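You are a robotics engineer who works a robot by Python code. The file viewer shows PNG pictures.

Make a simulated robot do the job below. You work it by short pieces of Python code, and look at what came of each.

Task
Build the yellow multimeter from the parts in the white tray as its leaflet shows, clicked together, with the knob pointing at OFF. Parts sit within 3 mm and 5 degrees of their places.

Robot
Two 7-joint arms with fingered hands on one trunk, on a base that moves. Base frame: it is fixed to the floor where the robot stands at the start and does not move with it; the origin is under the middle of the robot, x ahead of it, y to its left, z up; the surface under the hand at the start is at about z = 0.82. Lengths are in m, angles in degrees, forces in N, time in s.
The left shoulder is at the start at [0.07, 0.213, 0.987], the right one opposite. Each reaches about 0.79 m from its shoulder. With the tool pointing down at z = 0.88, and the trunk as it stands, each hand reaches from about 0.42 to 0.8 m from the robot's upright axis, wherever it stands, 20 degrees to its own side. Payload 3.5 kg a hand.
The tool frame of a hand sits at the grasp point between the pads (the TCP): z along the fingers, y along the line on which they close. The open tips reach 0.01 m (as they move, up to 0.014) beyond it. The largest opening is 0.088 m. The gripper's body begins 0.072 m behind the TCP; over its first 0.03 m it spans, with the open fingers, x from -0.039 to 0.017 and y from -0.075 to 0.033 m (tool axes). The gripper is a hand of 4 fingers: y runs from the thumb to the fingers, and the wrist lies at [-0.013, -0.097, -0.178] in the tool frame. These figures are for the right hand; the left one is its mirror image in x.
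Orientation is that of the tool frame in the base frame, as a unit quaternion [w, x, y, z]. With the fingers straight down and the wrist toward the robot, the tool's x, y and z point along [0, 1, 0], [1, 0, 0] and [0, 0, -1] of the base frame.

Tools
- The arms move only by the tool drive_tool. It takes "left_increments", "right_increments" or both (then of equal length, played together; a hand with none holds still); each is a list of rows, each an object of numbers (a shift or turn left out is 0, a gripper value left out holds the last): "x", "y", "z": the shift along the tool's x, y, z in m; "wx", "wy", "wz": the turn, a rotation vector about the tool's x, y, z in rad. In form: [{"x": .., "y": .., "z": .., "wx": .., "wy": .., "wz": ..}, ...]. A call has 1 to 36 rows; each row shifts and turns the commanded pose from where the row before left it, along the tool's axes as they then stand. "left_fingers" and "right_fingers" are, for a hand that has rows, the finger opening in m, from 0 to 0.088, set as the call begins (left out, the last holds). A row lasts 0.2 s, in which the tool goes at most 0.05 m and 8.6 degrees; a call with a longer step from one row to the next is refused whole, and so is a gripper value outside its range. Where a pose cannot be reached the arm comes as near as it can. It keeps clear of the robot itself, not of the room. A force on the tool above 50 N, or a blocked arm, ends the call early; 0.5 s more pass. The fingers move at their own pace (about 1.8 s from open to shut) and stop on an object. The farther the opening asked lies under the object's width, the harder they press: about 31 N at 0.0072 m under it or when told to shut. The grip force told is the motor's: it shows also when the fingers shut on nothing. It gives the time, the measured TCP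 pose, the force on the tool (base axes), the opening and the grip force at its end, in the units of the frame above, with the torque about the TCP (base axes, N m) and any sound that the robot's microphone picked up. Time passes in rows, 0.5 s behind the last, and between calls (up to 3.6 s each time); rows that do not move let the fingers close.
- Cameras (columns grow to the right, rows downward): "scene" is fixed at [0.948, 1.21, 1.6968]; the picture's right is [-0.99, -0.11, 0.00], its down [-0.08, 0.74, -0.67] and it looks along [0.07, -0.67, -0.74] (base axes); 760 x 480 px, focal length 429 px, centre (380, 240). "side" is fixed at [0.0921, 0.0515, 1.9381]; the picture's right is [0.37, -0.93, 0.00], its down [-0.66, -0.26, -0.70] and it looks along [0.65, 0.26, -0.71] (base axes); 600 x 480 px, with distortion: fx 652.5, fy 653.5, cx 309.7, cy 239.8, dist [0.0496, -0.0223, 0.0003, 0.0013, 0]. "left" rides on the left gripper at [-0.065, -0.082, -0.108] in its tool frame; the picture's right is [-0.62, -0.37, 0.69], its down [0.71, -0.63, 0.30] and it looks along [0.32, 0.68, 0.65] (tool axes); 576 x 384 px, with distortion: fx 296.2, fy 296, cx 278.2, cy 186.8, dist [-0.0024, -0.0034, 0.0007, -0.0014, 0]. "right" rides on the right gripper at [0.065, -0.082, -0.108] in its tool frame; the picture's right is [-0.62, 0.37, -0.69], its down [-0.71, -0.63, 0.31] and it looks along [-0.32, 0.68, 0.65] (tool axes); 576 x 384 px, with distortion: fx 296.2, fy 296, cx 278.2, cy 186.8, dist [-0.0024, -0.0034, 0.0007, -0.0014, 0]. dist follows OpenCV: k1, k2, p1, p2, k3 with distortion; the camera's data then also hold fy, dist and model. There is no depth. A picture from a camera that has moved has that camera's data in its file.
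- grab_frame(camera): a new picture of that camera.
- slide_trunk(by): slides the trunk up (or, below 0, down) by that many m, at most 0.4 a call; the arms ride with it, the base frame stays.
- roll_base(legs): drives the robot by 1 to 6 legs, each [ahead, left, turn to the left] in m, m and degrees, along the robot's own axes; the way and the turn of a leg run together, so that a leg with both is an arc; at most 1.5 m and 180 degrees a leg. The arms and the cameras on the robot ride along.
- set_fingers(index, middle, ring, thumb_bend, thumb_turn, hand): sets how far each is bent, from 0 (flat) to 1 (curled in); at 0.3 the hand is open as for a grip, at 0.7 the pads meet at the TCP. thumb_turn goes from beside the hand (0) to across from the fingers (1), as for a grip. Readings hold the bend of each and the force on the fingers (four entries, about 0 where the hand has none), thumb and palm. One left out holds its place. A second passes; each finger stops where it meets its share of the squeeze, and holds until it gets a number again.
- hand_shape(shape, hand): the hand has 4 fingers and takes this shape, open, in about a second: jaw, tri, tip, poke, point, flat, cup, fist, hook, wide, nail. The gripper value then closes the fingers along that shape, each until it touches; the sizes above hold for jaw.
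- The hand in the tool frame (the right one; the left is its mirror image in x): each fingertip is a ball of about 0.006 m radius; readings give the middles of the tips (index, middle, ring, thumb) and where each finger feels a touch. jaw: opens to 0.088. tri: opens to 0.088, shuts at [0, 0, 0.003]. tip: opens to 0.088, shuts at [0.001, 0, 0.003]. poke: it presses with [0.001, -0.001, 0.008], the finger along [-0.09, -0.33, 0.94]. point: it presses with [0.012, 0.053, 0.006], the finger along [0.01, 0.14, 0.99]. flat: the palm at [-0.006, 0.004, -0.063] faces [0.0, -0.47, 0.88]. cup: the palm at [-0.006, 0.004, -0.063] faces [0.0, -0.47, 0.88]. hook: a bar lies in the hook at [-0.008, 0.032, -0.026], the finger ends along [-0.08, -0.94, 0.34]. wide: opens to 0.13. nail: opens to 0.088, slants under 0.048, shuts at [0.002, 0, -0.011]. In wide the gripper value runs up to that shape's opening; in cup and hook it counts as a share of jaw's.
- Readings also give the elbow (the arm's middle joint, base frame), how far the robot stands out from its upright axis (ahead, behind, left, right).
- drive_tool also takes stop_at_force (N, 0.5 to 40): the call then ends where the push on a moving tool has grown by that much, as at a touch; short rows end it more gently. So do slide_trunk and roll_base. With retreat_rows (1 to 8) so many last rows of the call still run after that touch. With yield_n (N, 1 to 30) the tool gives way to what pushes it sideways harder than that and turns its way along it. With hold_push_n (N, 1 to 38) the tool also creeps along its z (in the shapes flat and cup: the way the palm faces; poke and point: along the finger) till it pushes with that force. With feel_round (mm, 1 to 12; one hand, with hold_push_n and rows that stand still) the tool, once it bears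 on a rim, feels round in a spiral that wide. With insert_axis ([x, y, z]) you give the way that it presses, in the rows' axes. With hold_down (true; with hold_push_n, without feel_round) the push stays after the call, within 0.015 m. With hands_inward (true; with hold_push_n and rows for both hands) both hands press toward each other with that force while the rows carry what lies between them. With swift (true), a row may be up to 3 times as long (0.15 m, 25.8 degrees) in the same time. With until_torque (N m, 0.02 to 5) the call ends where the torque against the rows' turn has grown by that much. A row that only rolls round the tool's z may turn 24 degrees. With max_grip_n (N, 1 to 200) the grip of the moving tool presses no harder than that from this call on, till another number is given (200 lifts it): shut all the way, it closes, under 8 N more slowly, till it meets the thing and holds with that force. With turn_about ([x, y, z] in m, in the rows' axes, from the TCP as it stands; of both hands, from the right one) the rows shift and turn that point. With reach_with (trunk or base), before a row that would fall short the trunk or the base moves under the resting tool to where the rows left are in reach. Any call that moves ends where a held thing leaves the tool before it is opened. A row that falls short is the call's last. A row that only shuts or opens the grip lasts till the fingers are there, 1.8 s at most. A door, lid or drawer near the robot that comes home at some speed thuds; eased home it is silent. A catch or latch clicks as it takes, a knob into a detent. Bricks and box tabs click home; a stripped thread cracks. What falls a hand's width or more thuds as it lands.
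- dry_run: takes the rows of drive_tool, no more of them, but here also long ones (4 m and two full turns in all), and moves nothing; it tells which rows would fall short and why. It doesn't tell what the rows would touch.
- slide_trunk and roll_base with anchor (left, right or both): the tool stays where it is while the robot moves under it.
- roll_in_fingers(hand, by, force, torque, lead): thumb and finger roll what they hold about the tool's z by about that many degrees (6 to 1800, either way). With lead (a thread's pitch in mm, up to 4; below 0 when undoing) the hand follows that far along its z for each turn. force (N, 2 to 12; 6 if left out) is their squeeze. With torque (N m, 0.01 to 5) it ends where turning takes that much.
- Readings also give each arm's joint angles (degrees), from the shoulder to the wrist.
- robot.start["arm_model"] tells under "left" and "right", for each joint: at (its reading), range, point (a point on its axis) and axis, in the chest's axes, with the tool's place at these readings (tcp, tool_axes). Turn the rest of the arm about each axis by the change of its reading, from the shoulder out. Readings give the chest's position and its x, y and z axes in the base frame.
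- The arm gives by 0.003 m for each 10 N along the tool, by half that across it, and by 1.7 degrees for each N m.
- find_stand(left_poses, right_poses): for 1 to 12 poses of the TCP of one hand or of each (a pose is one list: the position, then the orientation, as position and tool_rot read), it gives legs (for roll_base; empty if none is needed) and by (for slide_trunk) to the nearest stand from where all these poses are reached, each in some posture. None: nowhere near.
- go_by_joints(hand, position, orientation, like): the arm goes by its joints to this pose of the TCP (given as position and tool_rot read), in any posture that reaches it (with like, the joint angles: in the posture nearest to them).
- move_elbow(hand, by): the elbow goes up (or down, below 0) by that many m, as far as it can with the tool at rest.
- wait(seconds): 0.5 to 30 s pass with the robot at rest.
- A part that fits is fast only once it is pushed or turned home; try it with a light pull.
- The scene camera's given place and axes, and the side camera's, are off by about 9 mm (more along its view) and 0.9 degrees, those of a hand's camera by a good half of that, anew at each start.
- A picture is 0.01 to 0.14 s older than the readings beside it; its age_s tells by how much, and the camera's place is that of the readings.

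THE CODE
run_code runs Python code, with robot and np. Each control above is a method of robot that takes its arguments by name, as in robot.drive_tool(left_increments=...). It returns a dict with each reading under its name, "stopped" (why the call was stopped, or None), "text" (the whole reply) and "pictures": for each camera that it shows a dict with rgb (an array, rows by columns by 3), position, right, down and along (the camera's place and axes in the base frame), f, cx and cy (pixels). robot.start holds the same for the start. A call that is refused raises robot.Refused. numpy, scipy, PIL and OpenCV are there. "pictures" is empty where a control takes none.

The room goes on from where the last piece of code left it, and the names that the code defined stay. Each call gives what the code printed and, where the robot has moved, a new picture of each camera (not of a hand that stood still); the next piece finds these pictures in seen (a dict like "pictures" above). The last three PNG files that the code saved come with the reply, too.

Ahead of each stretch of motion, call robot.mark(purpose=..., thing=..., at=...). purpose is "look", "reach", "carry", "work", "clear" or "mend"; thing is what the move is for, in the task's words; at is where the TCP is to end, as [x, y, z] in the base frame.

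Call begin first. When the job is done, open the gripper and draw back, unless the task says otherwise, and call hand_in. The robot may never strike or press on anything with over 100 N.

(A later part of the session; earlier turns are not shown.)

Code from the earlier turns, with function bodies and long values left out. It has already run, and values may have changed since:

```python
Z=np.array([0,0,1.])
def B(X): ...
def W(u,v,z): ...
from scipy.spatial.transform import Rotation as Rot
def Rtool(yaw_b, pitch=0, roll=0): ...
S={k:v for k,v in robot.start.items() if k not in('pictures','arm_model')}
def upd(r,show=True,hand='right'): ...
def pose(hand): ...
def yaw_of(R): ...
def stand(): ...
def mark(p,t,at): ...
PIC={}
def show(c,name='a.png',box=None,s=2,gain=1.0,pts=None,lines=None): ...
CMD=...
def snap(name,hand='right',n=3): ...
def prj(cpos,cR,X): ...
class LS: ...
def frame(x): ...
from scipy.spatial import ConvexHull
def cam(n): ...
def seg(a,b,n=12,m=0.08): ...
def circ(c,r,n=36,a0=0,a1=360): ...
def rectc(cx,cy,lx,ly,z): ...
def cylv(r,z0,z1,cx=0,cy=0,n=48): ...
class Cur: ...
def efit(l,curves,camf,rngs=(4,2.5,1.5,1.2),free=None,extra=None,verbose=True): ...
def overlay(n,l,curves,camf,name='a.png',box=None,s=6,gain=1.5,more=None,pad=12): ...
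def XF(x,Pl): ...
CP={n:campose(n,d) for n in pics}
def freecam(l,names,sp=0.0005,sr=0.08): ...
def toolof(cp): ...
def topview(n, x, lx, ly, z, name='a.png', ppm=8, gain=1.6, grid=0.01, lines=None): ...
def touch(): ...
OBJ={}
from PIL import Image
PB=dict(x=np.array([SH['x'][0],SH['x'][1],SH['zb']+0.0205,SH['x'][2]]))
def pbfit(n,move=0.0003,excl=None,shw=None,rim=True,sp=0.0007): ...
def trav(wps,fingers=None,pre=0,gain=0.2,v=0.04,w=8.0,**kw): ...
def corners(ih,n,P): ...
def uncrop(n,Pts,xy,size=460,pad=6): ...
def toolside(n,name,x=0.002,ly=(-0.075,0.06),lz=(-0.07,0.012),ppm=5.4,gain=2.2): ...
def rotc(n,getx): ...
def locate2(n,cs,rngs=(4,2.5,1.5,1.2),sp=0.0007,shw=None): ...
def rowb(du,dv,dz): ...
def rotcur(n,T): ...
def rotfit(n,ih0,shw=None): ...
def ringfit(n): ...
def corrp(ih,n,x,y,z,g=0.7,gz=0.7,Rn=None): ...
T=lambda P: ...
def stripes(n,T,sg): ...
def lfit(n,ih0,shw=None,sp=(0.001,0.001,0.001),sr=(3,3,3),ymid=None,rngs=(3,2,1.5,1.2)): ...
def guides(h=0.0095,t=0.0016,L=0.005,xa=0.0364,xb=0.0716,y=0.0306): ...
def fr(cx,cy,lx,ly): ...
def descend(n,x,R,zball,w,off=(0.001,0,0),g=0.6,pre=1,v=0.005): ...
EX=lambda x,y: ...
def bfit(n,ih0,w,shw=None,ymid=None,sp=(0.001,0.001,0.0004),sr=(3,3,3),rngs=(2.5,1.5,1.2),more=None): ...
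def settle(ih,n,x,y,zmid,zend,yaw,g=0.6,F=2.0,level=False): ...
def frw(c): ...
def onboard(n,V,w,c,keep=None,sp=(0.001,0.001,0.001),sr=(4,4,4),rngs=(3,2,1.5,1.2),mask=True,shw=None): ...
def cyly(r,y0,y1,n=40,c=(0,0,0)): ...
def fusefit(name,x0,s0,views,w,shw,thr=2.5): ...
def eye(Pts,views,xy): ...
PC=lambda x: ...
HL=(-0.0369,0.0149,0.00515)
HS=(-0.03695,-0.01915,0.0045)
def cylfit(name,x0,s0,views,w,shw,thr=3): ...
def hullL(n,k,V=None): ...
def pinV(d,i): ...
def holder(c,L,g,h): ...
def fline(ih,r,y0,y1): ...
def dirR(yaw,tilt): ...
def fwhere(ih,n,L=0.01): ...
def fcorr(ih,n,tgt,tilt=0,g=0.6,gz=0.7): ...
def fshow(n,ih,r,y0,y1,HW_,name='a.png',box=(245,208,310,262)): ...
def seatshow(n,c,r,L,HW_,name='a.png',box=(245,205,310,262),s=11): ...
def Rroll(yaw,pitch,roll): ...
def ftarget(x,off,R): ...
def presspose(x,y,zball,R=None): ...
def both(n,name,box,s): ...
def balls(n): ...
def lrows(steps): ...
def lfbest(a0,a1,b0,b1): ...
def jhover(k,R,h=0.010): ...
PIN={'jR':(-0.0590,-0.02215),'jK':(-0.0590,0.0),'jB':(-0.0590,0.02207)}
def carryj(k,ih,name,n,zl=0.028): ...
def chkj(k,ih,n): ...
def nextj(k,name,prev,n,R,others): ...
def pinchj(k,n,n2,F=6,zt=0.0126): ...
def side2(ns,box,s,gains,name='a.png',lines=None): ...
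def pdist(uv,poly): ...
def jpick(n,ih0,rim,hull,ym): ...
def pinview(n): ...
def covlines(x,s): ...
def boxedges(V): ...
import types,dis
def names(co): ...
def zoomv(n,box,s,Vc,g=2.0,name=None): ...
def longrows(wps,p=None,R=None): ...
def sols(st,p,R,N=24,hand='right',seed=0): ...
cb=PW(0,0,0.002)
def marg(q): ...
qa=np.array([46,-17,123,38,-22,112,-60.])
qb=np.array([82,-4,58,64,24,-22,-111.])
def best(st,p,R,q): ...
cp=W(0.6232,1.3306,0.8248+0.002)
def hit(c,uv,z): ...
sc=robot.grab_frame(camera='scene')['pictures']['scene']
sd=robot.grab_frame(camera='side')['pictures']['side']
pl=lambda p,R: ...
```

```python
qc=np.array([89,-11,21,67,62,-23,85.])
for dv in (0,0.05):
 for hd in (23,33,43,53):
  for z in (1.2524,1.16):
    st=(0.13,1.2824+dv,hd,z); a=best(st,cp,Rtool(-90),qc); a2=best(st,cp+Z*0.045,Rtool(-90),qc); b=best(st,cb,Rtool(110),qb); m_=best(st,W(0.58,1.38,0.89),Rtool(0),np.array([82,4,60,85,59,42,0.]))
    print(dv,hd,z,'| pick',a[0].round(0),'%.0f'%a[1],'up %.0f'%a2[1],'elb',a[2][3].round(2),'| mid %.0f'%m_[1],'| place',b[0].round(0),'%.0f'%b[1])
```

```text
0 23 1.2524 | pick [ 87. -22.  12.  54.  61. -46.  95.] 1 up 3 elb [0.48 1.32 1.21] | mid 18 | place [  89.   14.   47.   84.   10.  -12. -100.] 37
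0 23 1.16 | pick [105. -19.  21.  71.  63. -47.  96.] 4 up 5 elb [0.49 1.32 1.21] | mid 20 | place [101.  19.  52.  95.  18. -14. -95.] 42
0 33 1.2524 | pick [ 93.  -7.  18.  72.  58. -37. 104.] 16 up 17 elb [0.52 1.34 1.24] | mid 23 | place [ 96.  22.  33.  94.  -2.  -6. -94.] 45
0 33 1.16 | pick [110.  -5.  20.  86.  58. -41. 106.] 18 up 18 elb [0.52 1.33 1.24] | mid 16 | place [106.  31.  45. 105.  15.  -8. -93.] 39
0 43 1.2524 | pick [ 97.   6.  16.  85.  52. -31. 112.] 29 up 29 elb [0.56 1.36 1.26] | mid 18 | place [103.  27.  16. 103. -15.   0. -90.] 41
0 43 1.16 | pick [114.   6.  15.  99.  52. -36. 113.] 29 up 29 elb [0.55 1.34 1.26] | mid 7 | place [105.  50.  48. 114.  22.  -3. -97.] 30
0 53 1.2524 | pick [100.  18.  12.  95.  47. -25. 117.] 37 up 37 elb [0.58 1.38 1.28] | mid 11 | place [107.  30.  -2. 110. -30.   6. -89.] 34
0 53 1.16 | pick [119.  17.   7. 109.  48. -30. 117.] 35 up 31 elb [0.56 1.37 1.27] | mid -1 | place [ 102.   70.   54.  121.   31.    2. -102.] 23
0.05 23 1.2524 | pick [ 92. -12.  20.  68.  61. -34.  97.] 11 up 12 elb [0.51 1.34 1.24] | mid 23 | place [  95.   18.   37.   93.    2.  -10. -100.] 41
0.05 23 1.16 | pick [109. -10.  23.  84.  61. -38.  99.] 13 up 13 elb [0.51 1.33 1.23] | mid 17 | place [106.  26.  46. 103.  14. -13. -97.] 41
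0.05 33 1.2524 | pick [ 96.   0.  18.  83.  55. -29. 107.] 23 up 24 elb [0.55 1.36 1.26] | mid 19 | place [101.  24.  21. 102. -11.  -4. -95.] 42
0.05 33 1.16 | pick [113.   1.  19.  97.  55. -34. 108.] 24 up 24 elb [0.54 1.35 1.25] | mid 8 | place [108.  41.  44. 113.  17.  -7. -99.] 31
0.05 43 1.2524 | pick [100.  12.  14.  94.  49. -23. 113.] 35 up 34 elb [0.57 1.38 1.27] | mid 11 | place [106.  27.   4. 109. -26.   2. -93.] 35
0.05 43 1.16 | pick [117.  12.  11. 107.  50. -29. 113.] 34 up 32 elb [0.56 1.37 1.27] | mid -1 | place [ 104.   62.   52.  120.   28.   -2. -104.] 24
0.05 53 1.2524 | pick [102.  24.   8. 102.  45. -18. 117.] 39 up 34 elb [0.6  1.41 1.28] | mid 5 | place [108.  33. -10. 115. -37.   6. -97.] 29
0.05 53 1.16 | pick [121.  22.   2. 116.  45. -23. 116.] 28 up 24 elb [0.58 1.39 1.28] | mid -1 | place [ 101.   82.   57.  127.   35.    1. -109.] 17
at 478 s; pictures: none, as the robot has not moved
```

```python
Image.fromarray(np.hstack([topview(n,OBJ['cov']['x'],(-0.10,0.10),(0.02,0.08),z_,None,ppm=5,gain=1.8) for n,z_ in (('j4',0.0075),('j5',0.0075),('j4',0.0),('j9',0.0075))])).save('a.png')
Image.fromarray(np.hstack([topview(n,OBJ['cov']['x'],(-0.10,0.10),(-0.13,-0.02),z_,None,ppm=4,gain=1.8) for n,z_ in (('j1',0.0075),('j12',0.0075))])).save('b.png')
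q=np.array(S['right_joint angles'])
for hd in (8.3,18,28,36):
    st=(0.13,1.2824,hd,1.2524); q,m,pts=best(st,W(0.52,1.445,0.895),Rtool(35),q); print(hd,q.round(0),'%.0f'%m,pts[3].round(2))
for s in np.linspace(0,1,6):
    q,m,pts=best(st,W(0.52,1.445,0.895)*(1-s)+s*(cp+Z*0.03),Rtool(35-125*s),q); print('  ',q.round(0),'%.0f'%m,pts[3].round(2),pts[5].round(2))
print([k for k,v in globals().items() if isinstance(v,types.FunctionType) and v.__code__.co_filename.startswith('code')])
```

```text
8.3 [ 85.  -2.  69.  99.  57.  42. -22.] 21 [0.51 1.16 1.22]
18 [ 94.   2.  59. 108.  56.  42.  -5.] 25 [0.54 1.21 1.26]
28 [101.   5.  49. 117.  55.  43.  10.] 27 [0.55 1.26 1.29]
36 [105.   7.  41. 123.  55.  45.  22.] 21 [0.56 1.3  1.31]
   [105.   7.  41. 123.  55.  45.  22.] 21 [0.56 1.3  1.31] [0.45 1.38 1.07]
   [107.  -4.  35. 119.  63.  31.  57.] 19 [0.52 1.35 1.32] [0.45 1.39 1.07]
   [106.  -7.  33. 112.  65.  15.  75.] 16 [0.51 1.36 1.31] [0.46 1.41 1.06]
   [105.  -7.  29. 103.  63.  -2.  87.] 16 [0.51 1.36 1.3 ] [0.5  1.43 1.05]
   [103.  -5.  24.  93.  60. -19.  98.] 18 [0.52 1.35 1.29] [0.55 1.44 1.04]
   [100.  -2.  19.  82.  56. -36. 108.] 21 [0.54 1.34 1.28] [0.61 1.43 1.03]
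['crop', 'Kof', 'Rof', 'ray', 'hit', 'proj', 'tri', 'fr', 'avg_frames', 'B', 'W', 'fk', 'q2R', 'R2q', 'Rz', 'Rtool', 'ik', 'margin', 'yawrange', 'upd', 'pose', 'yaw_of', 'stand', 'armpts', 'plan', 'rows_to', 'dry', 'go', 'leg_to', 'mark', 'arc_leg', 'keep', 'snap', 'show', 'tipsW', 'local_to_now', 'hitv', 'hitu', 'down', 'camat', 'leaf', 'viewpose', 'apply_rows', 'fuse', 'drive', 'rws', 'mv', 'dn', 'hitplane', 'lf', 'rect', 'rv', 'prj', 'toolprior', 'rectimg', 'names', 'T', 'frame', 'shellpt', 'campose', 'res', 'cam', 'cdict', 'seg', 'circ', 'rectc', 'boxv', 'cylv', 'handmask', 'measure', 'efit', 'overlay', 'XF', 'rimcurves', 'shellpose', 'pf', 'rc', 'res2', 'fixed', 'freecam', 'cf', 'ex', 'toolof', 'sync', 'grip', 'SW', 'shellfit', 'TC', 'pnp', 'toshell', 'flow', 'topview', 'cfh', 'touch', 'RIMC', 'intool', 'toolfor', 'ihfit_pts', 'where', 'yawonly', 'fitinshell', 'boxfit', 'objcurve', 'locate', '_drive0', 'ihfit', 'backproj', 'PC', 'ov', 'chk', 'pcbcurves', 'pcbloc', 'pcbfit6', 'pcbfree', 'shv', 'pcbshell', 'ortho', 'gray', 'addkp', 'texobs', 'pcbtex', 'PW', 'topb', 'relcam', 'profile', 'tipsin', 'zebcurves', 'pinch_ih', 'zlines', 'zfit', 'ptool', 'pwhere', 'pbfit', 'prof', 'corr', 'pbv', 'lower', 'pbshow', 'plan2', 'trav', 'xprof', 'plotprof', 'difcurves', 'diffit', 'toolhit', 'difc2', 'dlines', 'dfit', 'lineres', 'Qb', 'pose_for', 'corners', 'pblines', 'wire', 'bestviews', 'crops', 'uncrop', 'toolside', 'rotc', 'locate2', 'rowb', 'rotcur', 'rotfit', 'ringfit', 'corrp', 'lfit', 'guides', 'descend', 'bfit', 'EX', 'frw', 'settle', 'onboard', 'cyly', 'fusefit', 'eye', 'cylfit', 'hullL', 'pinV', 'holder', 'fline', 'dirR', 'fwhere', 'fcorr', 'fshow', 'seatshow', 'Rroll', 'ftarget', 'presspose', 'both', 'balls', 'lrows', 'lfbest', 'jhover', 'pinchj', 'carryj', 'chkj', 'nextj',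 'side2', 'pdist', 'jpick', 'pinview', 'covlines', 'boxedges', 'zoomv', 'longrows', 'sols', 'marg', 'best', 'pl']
at 478 s; pictures: a.png, b.png
```

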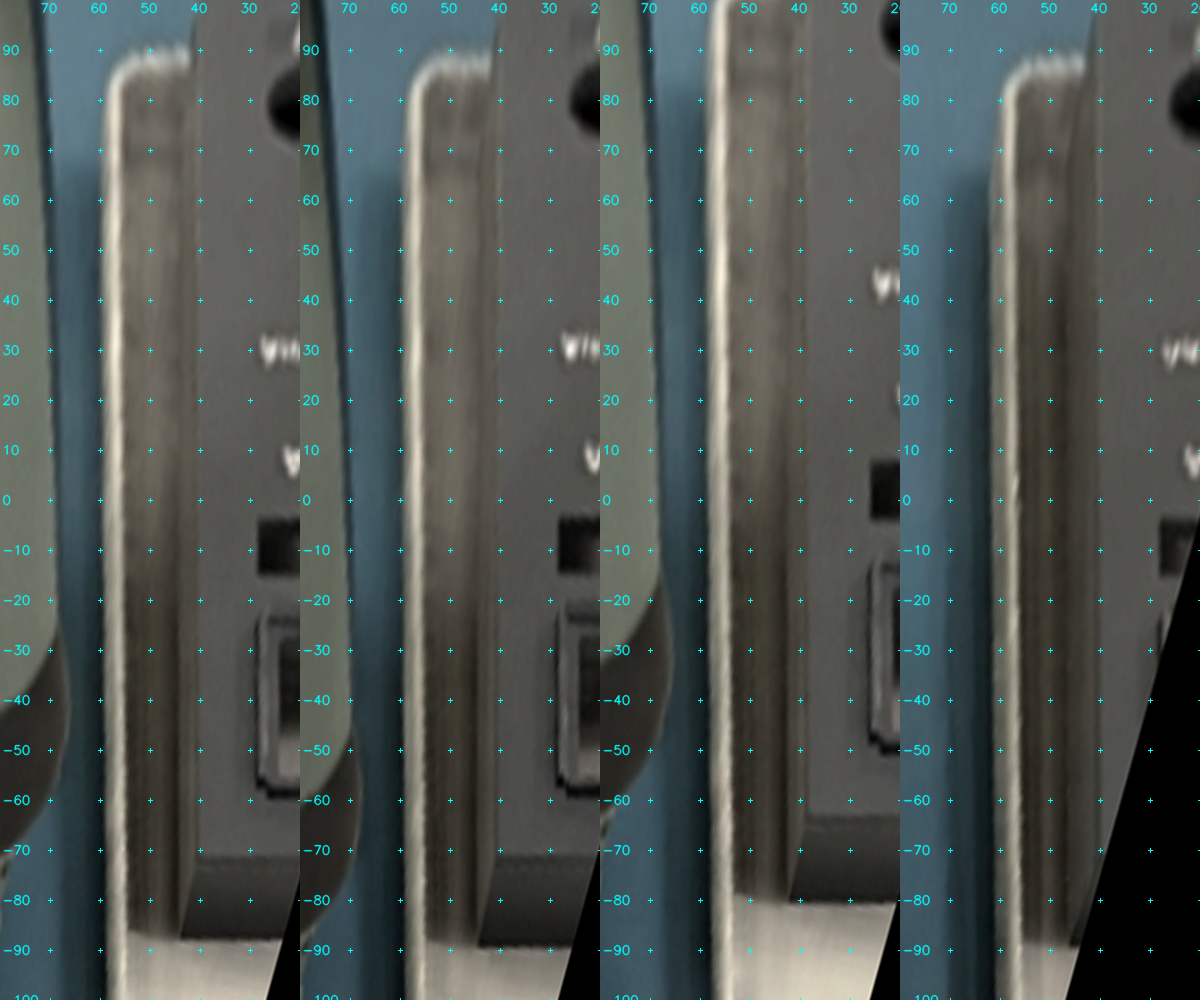

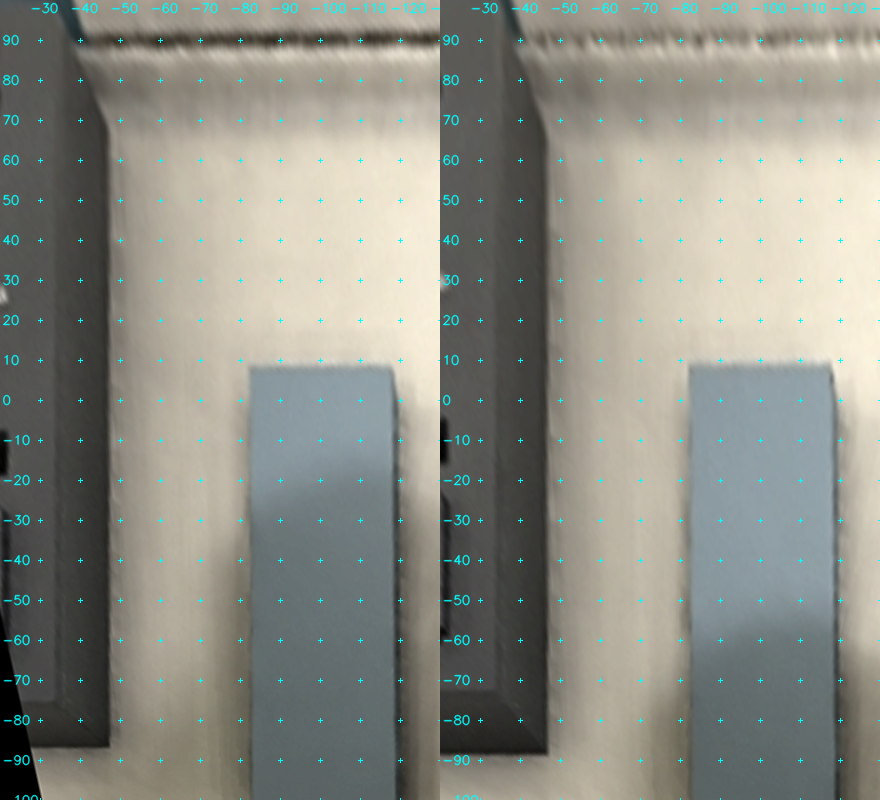

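```python
p0=CMD['p'].copy(); pe=W(0.52,1.445,0.895)
mark('clear','blue jack',pe)
r=trav([(p0+Z*0.024,CMD['R'],0.012),(pe,Rtool(35))],fingers=0.020,pre=2)
snap('c1'); pbfit('c1',excl=EX)
mark('reach','cover',cp)
r=upd(robot.roll_base(legs=[[0,0,28]],anchor='right'))
print(stand(),S['right_joint angles'],S['stands out'])
```

```text
t 480.4 stop None | right B [0.5209 1.4455 0.8939] yaw 34.9 F [0.0, -0.2, -0.6] w 0.0181 gf 0.0
    right joints allow a turn about the tool's z of: [30.0, -130.0]
   cmd [0.52  1.445 0.895] meas-cmd mm [ 0.9  0.5 -1.1] deg [-0.11  0.02 -0.13] chest z 1.2524
   board [0.5433 1.4753 0.8436 0.3491] moved [-0.03  0.13 -0.   -0.18] n 53 med 0.16 cam [ 0.21 -0.64  0.25] sd [0.29 0.29 0.21]
t 485.1 stop None | right B [0.5206 1.4435 0.8935] yaw 34.6 F [0.0, -0.2, 0.4] w 0.0181 gf 0.0
(np.float64(0.1316974761306862), np.float64(1.282457864719464), np.float64(36.199999999999996), 1.2524) [88.9, 22.0, 62.1, 123.0, 75.4, 51.9, 14.9] [0.447, 0.265, 0.296, 0.367]
at 485 s; pictures: scene, right, left, side
```

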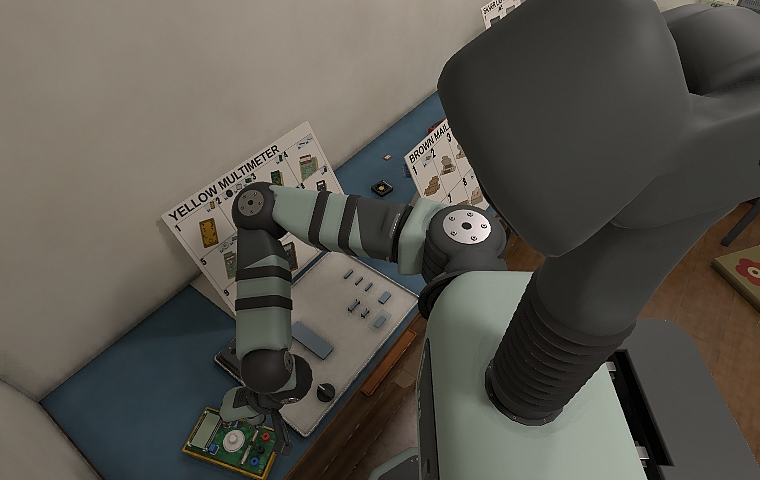

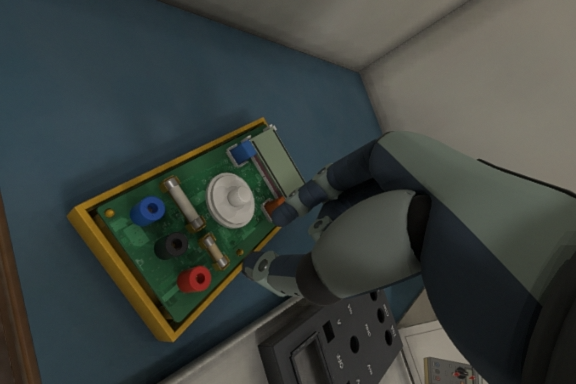

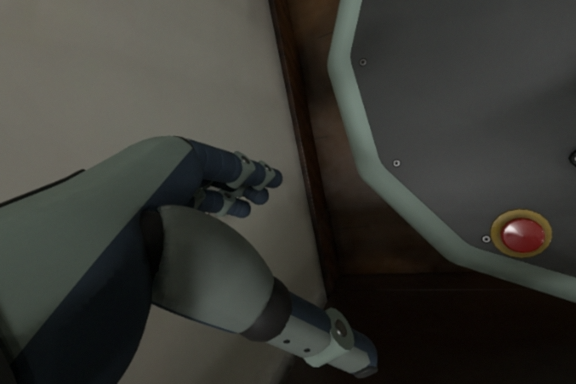

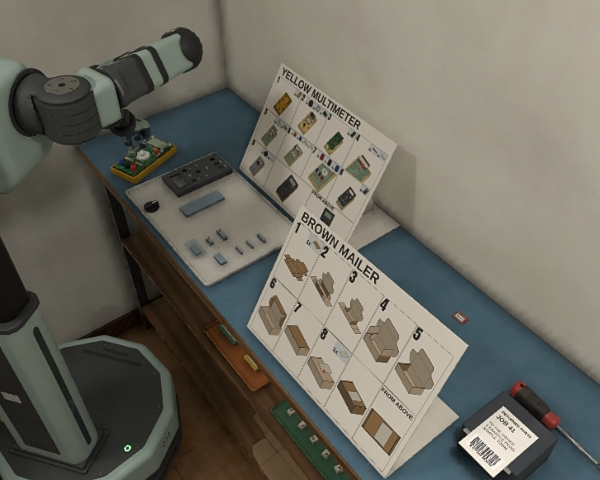

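```python
pm,Rm=pose('right'); CMD['p'],CMD['R']=pm,Rm
snap('c2',n=6); pbfit('c2',excl=EX,sp=0.0012); print(B(toolof(CP['c2'])[0]),B(pm))
def seats(n):
    Ls=[]
    for P_ in [OBJ['jB']['V']+[*PIN[k],0] for k in PIN]+[cyly(0.0032,-0.016,0.016,c=HL),cyly(0.0026,-0.01,0.01,c=HS),cylv(0.006,0.0055,0.0165,cx=-0.003)]:
        uv=prj(*cam(n),XF(PB['x'],P_)); h=ConvexHull(uv).vertices; Ls.append(uv[np.r_[h,h[0]]])
    return Ls
show(PIC['c2'],'a.png',(60,110,320,345),5.5,1.9,lines=seats('c2'))
ch=cp+Z*0.028
wps=[(W(0.58,1.385,0.89),Rtool(-30)),(ch+Z*0.012,Rtool(-90)),(ch,Rtool(-90)),(cp,Rtool(-90)),(cp+Z*0.05,Rtool(-90)),(W(0.58,1.40,0.895),Rtool(0)),(W(0.55,1.46,0.895),Rtool(80)),(cb+Z*0.03,Rtool(110)),(cb,Rtool(110))]
print(robot.dry_run(right_increments=longrows(wps))['text'])
```

```text
board [0.5433 1.4754 0.8436 0.3497] moved [ 0.03  0.05 -0.    0.04] n 52 med 0.14 cam [-0.35 -0.65  0.85] sd [0.3  0.31 0.21]
[0.5207 1.4431 0.8941] [0.5206 1.4435 0.8935]
every row is in reach
right fingertips at the last pose, as now bent (base frame): [[1.226, 1.004, 0.841], [1.229, 0.983, 0.885], [1.242, 0.977, 0.892], [1.219, 0.971, 0.842]]
at 485 s; pictures: scene, side, a.png
```

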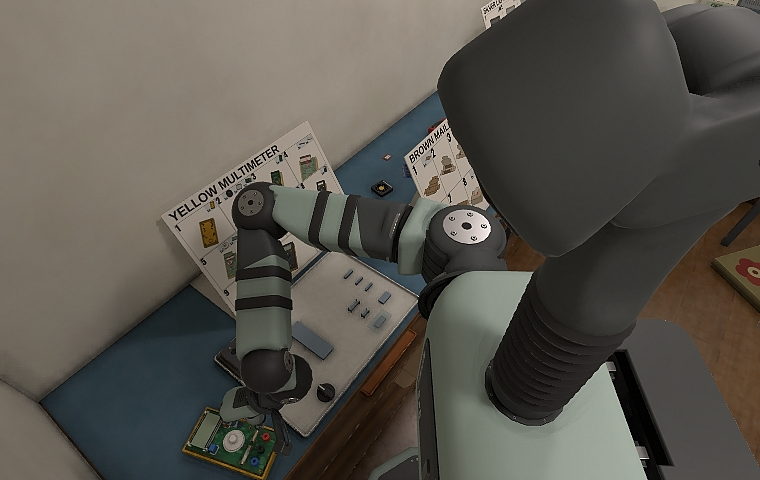

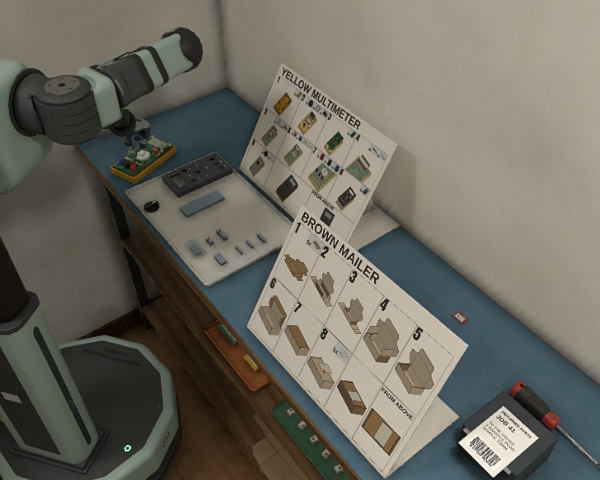

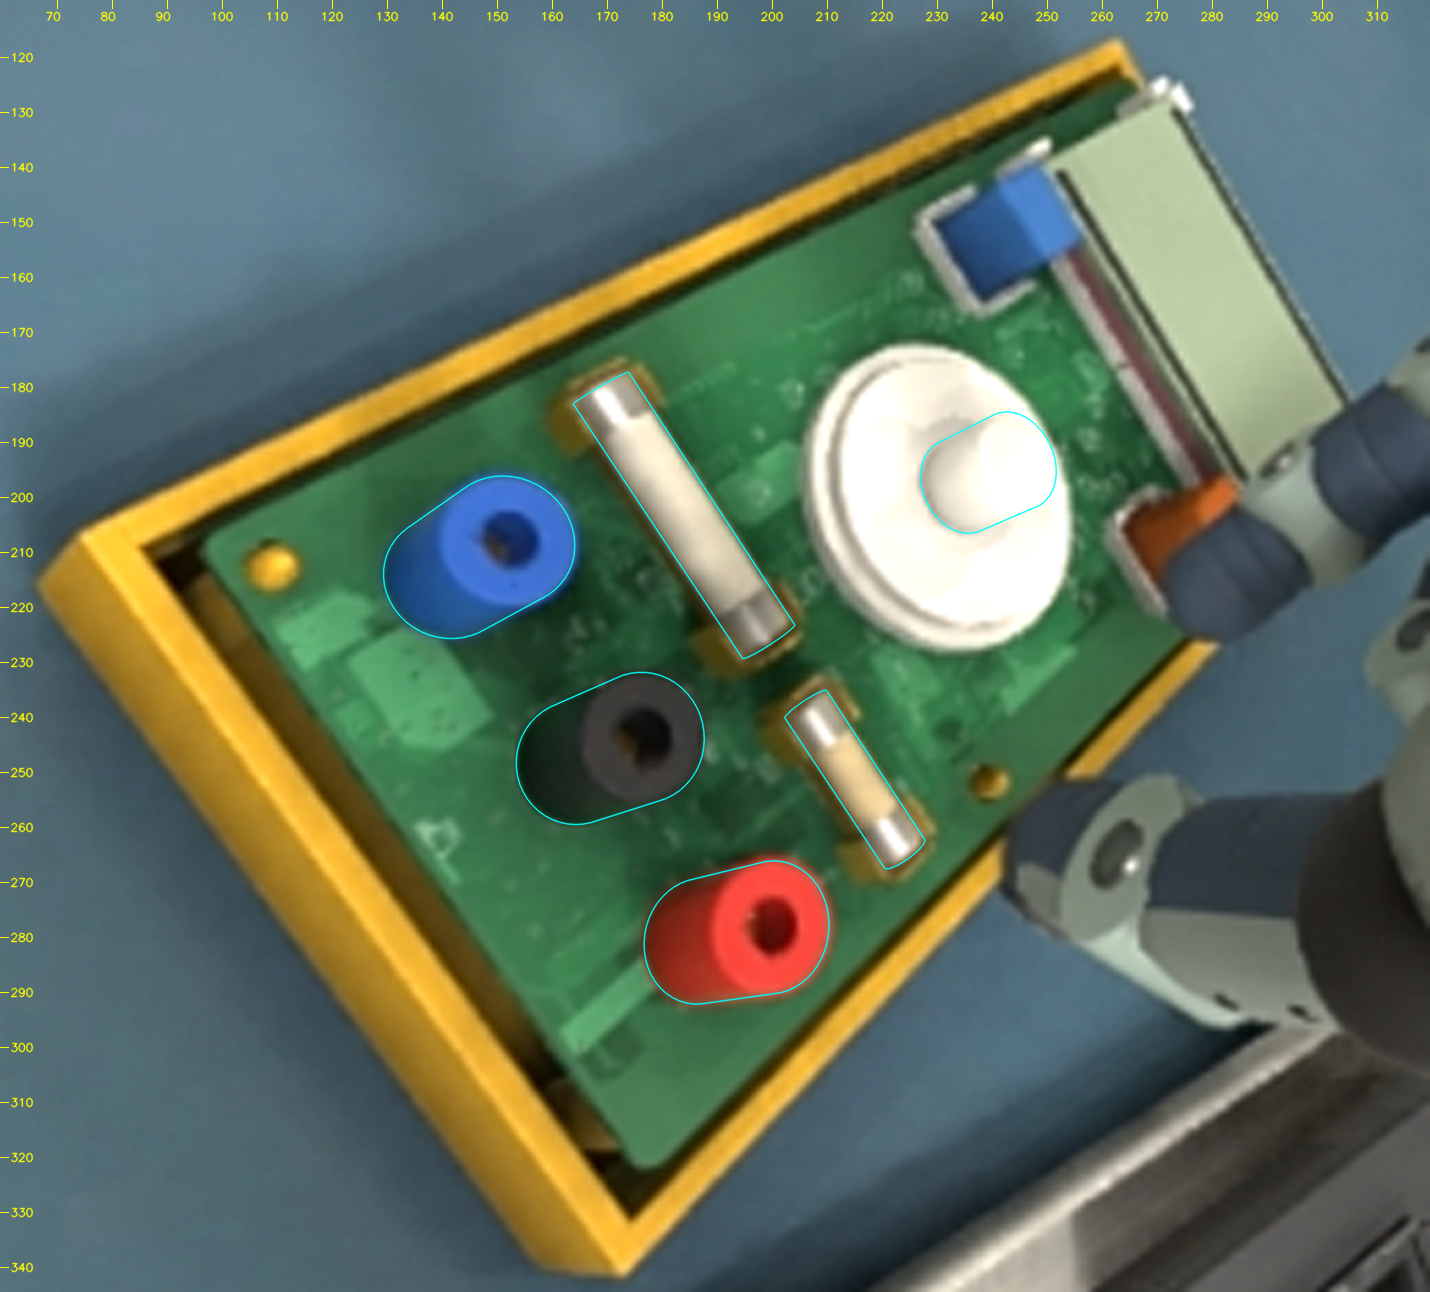

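```python
RCV=Rtool(-90)
ch=W(0.6232,1.3306-0.002,0.857)+RCV@np.array([0.003,0,0])
mark('reach','cover',ch-Z*0.02)
upd(robot.hand_shape(shape='wide',hand='right'))
r=trav([(W(0.58,1.385,0.89),Rtool(-30)),(ch+Z*0.012,Rtool(-84)),(ch,RCV,0.007)],fingers=0.096,max_grip_n=14)
print(S['right_fingertips'],S['right_joint angles'])
snap('c3',n=5); show(PIC['c3'],'a.png',None,2.5,1.8,lines=[prj(*cam('c3'),e) for e in boxedges(covlines(OBJ['cov']['x'],OBJ['cov']['s']))])
```

```text
t 486.0 stop None | right B [0.5208 1.4436 0.8935] yaw 34.7 F [0.4, 0.0, 0.3] w 0.1263 gf 0.1
t 490.9 stop None | right B [0.6243 1.3295 0.8562] yaw -90.1 F [0.1, -0.5, 0.5] w 0.0937 gf 0.1
    right joints allow a turn about the tool's z of: [110.0, -330.0]
   cmd [0.6262 1.3286 0.857 ] meas-cmd mm [-1.9  0.9 -0.8] deg [ 0.19  0.17 -0.06] chest z 1.2524
[[0.0054, 0.0535, 0.0004], [-0.0092, 0.0539, 0.0021], [-0.0231, 0.0544, -0.0015], [-0.0001, -0.0556, -0.002]] [96.9, 5.5, 30.5, 80.0, 69.7, -27.4, 101.3]
at 491 s; pictures: scene, right, side, a.png
```

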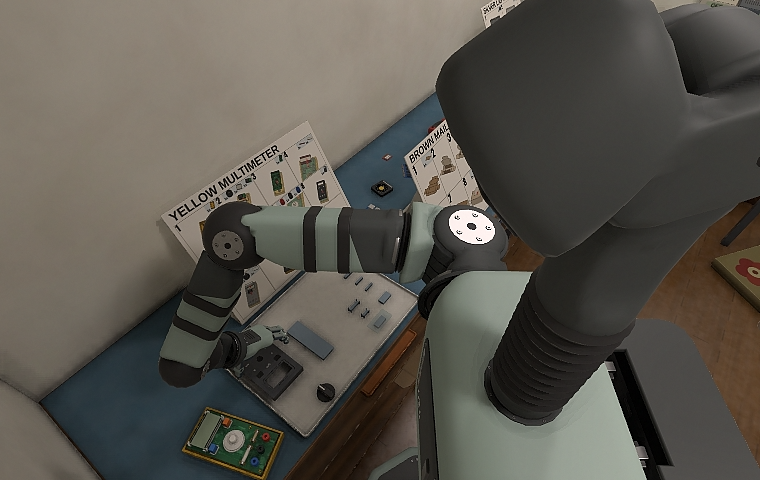

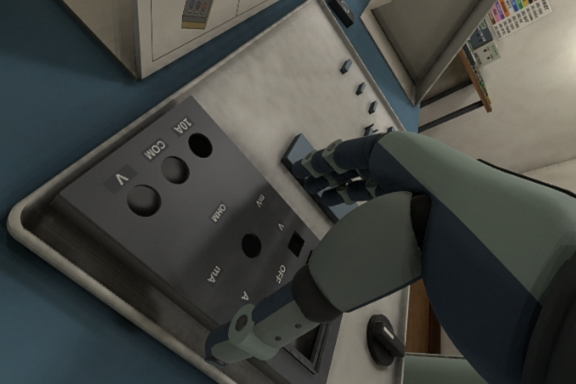

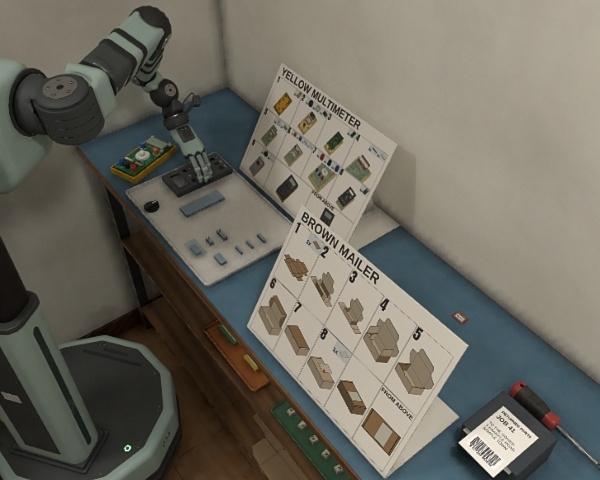

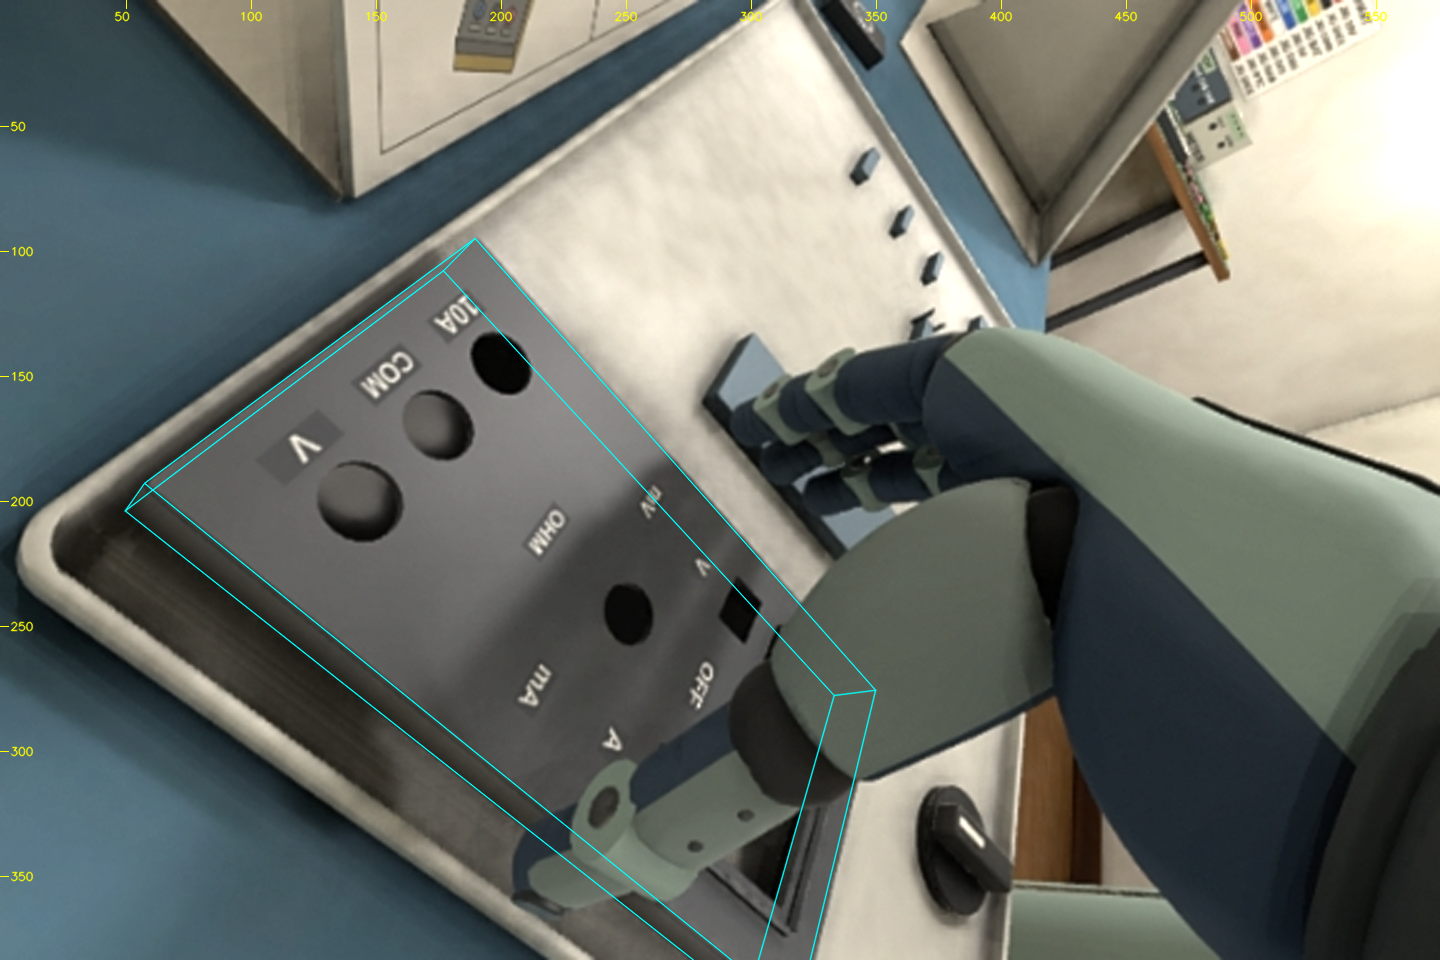

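```python
xc=np.array([0.6232,1.3306,0.8248,np.pi])
topview('c3',xc,(-0.09,0.09),(-0.05,0.05),0.015,'a.png',ppm=7,gain=2.2)
```

```text
at 491 s; pictures: a.png
```

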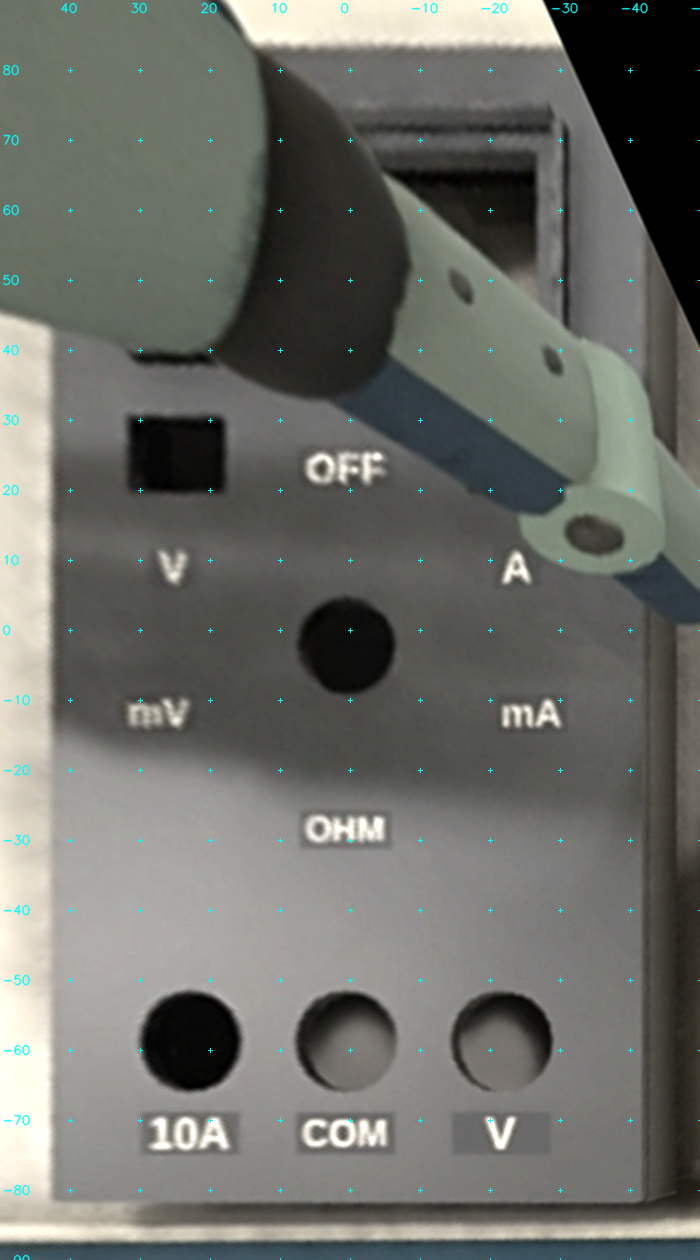

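```python
CV=dict(L=0.1636,W=0.0838,H=0.015,rj=0.0071,rs=0.0068,xj=-0.059,xs=-0.003,yj=0.0221)
DK=(-0.33,-0.33,-0.33)
def covcur(n,T,edges=True,thr=3,dims=None,ew=None):
    g=(lambda d:CV) if dims is None else dims
    cs=[]
    for sy in (-1,0,1): cs.append(Cur(n,lambda d,sy=sy:T(d,circ([g(d)['xj'],sy*g(d)['yj'],CV['H']],g(d)['rj'],32)),DK if ew is None else None,thr=thr))
    cs.append(Cur(n,lambda d:T(d,circ([g(d)['xs'],0,CV['H']],g(d)['rs'],24)),DK if ew is None else None,thr=thr))
    if edges:
        for i in (1,2,3):
            def fo(d,i=i):
                r=rectc(0,0,g(d)['L'],g(d)['W'],CV['H']); return T(d,seg(r[i],r[(i+1)%4],30 if i%2==0 else 20,0.04))
            cs.append(Cur(n,fo,None,thr=thr))
    return cs
CP.pop('c3',None)
l=LS(); l.add('x',xc,[0.0002,0.0002,0.0001,0.004]); l.add('g',[CV[k] for k in ('L','W','rj','rs','xj','xs','yj')],[.0004,.0004,.0005,.0005,.0003,.0003,.0001]); cf=freecam(l,['c3'],0.001,0.12)
dims=lambda d:dict(zip(('L','W','rj','rs','xj','xs','yj'),d['g']))
cs=covcur('c3',lambda d,P_:XF(d['x'],P_),dims=dims); d=efit(l,cs,cf,rngs=(3,2,1.5,1.2)); CP['c3']=cf('c3',d)
print(d['x'],np.degrees(d['x'][3]),(d['g']*1e3).round(2),B(d['dp'+'c3'])*1e3,np.degrees(B(d['drc3'])))
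overlay('c3',l,cs,cf,'a.png',(40,80,360,384),4.4,1.8)
xc=d['x'].copy(); CV.update(dims(d))
pt,Rt=toolof(CP['c3']); q_,Q_=frame(xc); print(((np.array(S['right_fingertips'])@Rt.T+pt-q_)@Q_*1e3).round(1)); print('seen-cmd',B(pt-CMD['p'])*1e3,yaw_of(Rt))
```

```text
fit c3 n 169 med|e| 0.08 rms 0.15
[0.6232 1.3306 0.8248 3.1402] 179.92263690926208 [163.76  83.81   7.15   6.75 -59.11  -3.01  22.05] [ 0.2319 -0.179  -1.0775] [-0.0177 -0.0441  0.0212]
[[ -7.5  55.9  30.5]
 [  7.1  56.4  28.8]
 [ 21.   56.9  32.5]
 [ -1.8 -53.1  33.2]]
seen-cmd [-0.5841 -0.6212 -0.9482] -89.96870961119305
at 491 s; pictures: a.png
```

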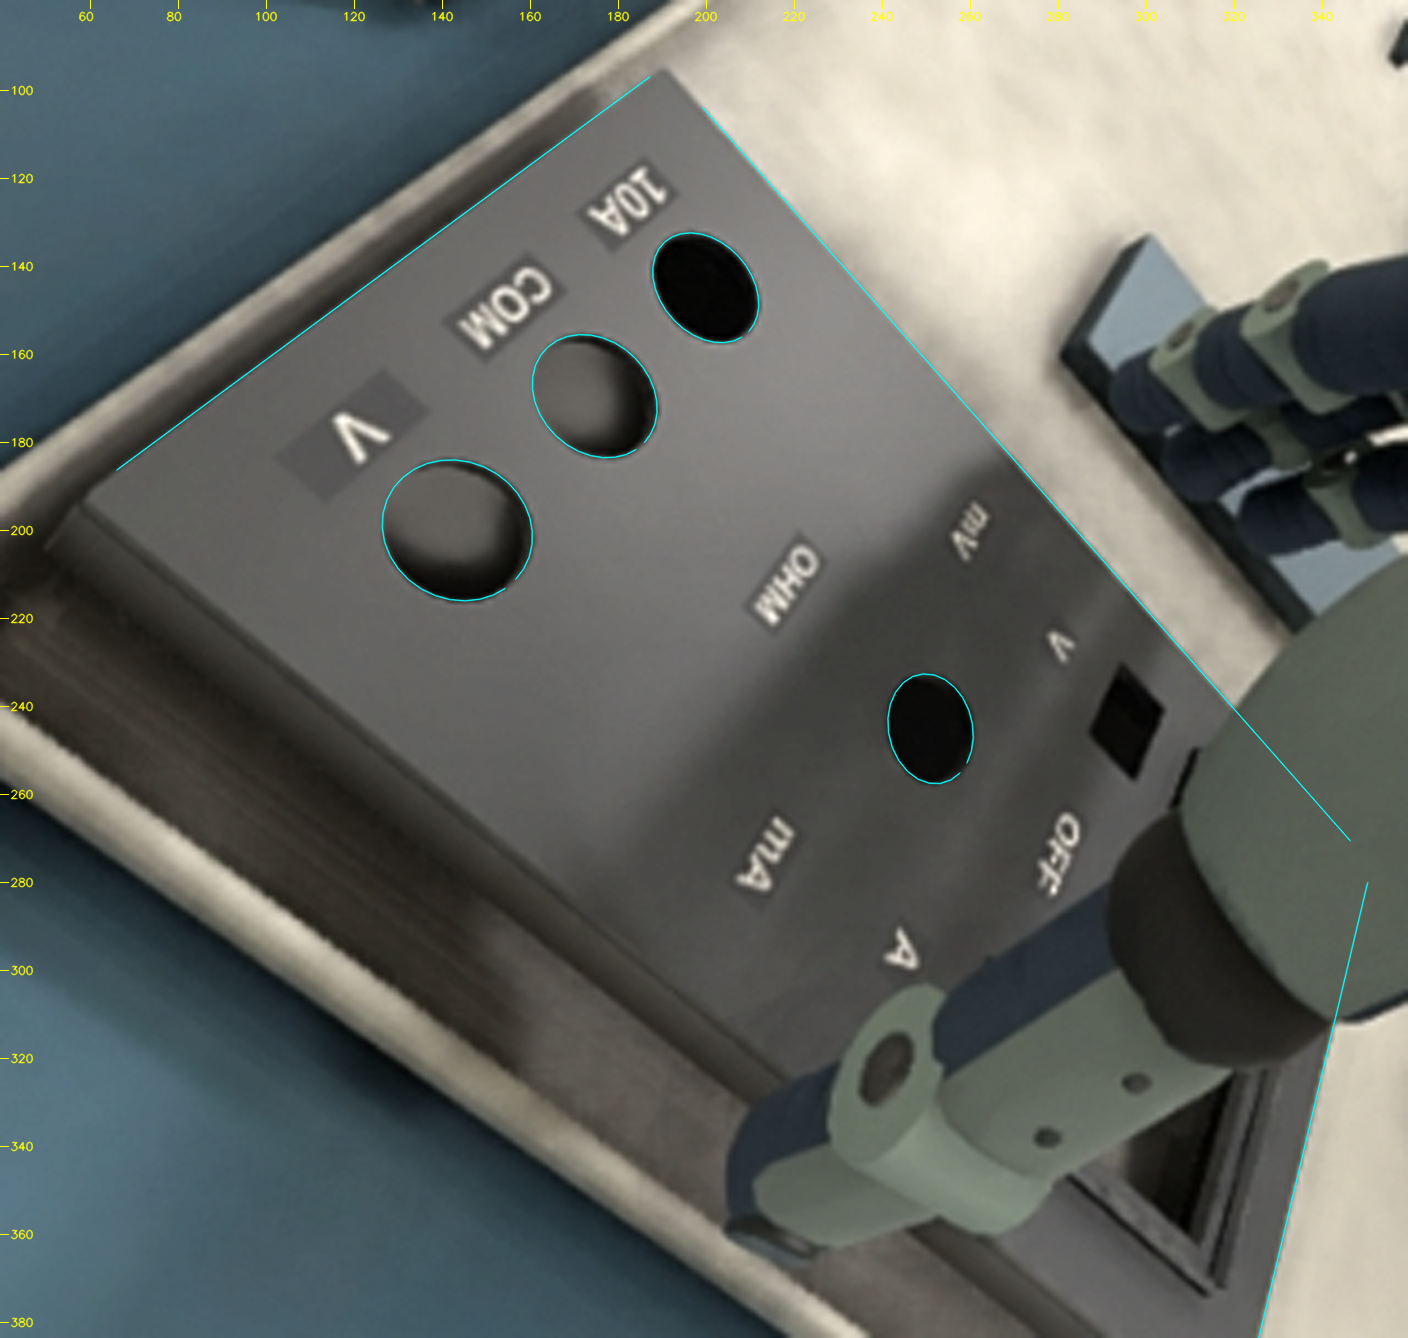

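```python
RCV2=Rtool(-90,-1)
tg=CMD['p']+W(0,-0.0019,-0.0192)
r=trav([(tg+Z*0.009,RCV2,0.005),(tg,RCV2,0.004)],stop_at_force=2.5,free=False)
def covloc(n,x,move=0.0002,shw='a.png'):
    CP.pop(n,None); l=LS(); l.add('x',x,[move,move,0.0001,move/0.07]); cf=freecam(l,[n],0.001,0.12)
    cs=covcur(n,lambda d,P_:XF(d['x'],P_)); d=efit(l,cs,cf,rngs=(4,2.5,1.5,1.2)); CP[n]=cf(n,d)
    if shw: overlay(n,l,cs,cf,shw,(40,60,400,384),4,1.8)
    pt,Rt=toolof(CP[n]); q_,Q_=frame(d['x']); print(((np.array(S['right_fingertips'])@Rt.T+pt-q_)@Q_*1e3).round(1),touch()); print('seen-cmd',(B(pt-CMD['p'])*1e3).round(1),'yaw %.2f'%yaw_of(Rt)); return d['x'].copy()
snap('c4'); xc=covloc('c4',xc)
```

```text
t 492.4 stop None | right B [0.6241 1.3259 0.8374] yaw -90.1 F [1.2, -0.3, 0.4] w 0.0937 gf 0.1
    right joints allow a turn about the tool's z of: [120.0, -330.0]
   cmd [0.6258 1.3269 0.8376] meas-cmd mm [-1.7 -1.  -0.2] deg [ 0.14  0.12 -0.06] chest z 1.2524
  fit c4 n 168 med|e| 0.09 rms 0.16
[[ -7.4  58.3  13.2]
 [  7.2  58.8  11.5]
 [ 21.1  59.2  15.1]
 [ -1.8 -50.8  13.8]] []
seen-cmd [-0.7 -1.1 -0.1] yaw -90.01
at 492 s; pictures: scene, right, side, a.png
```

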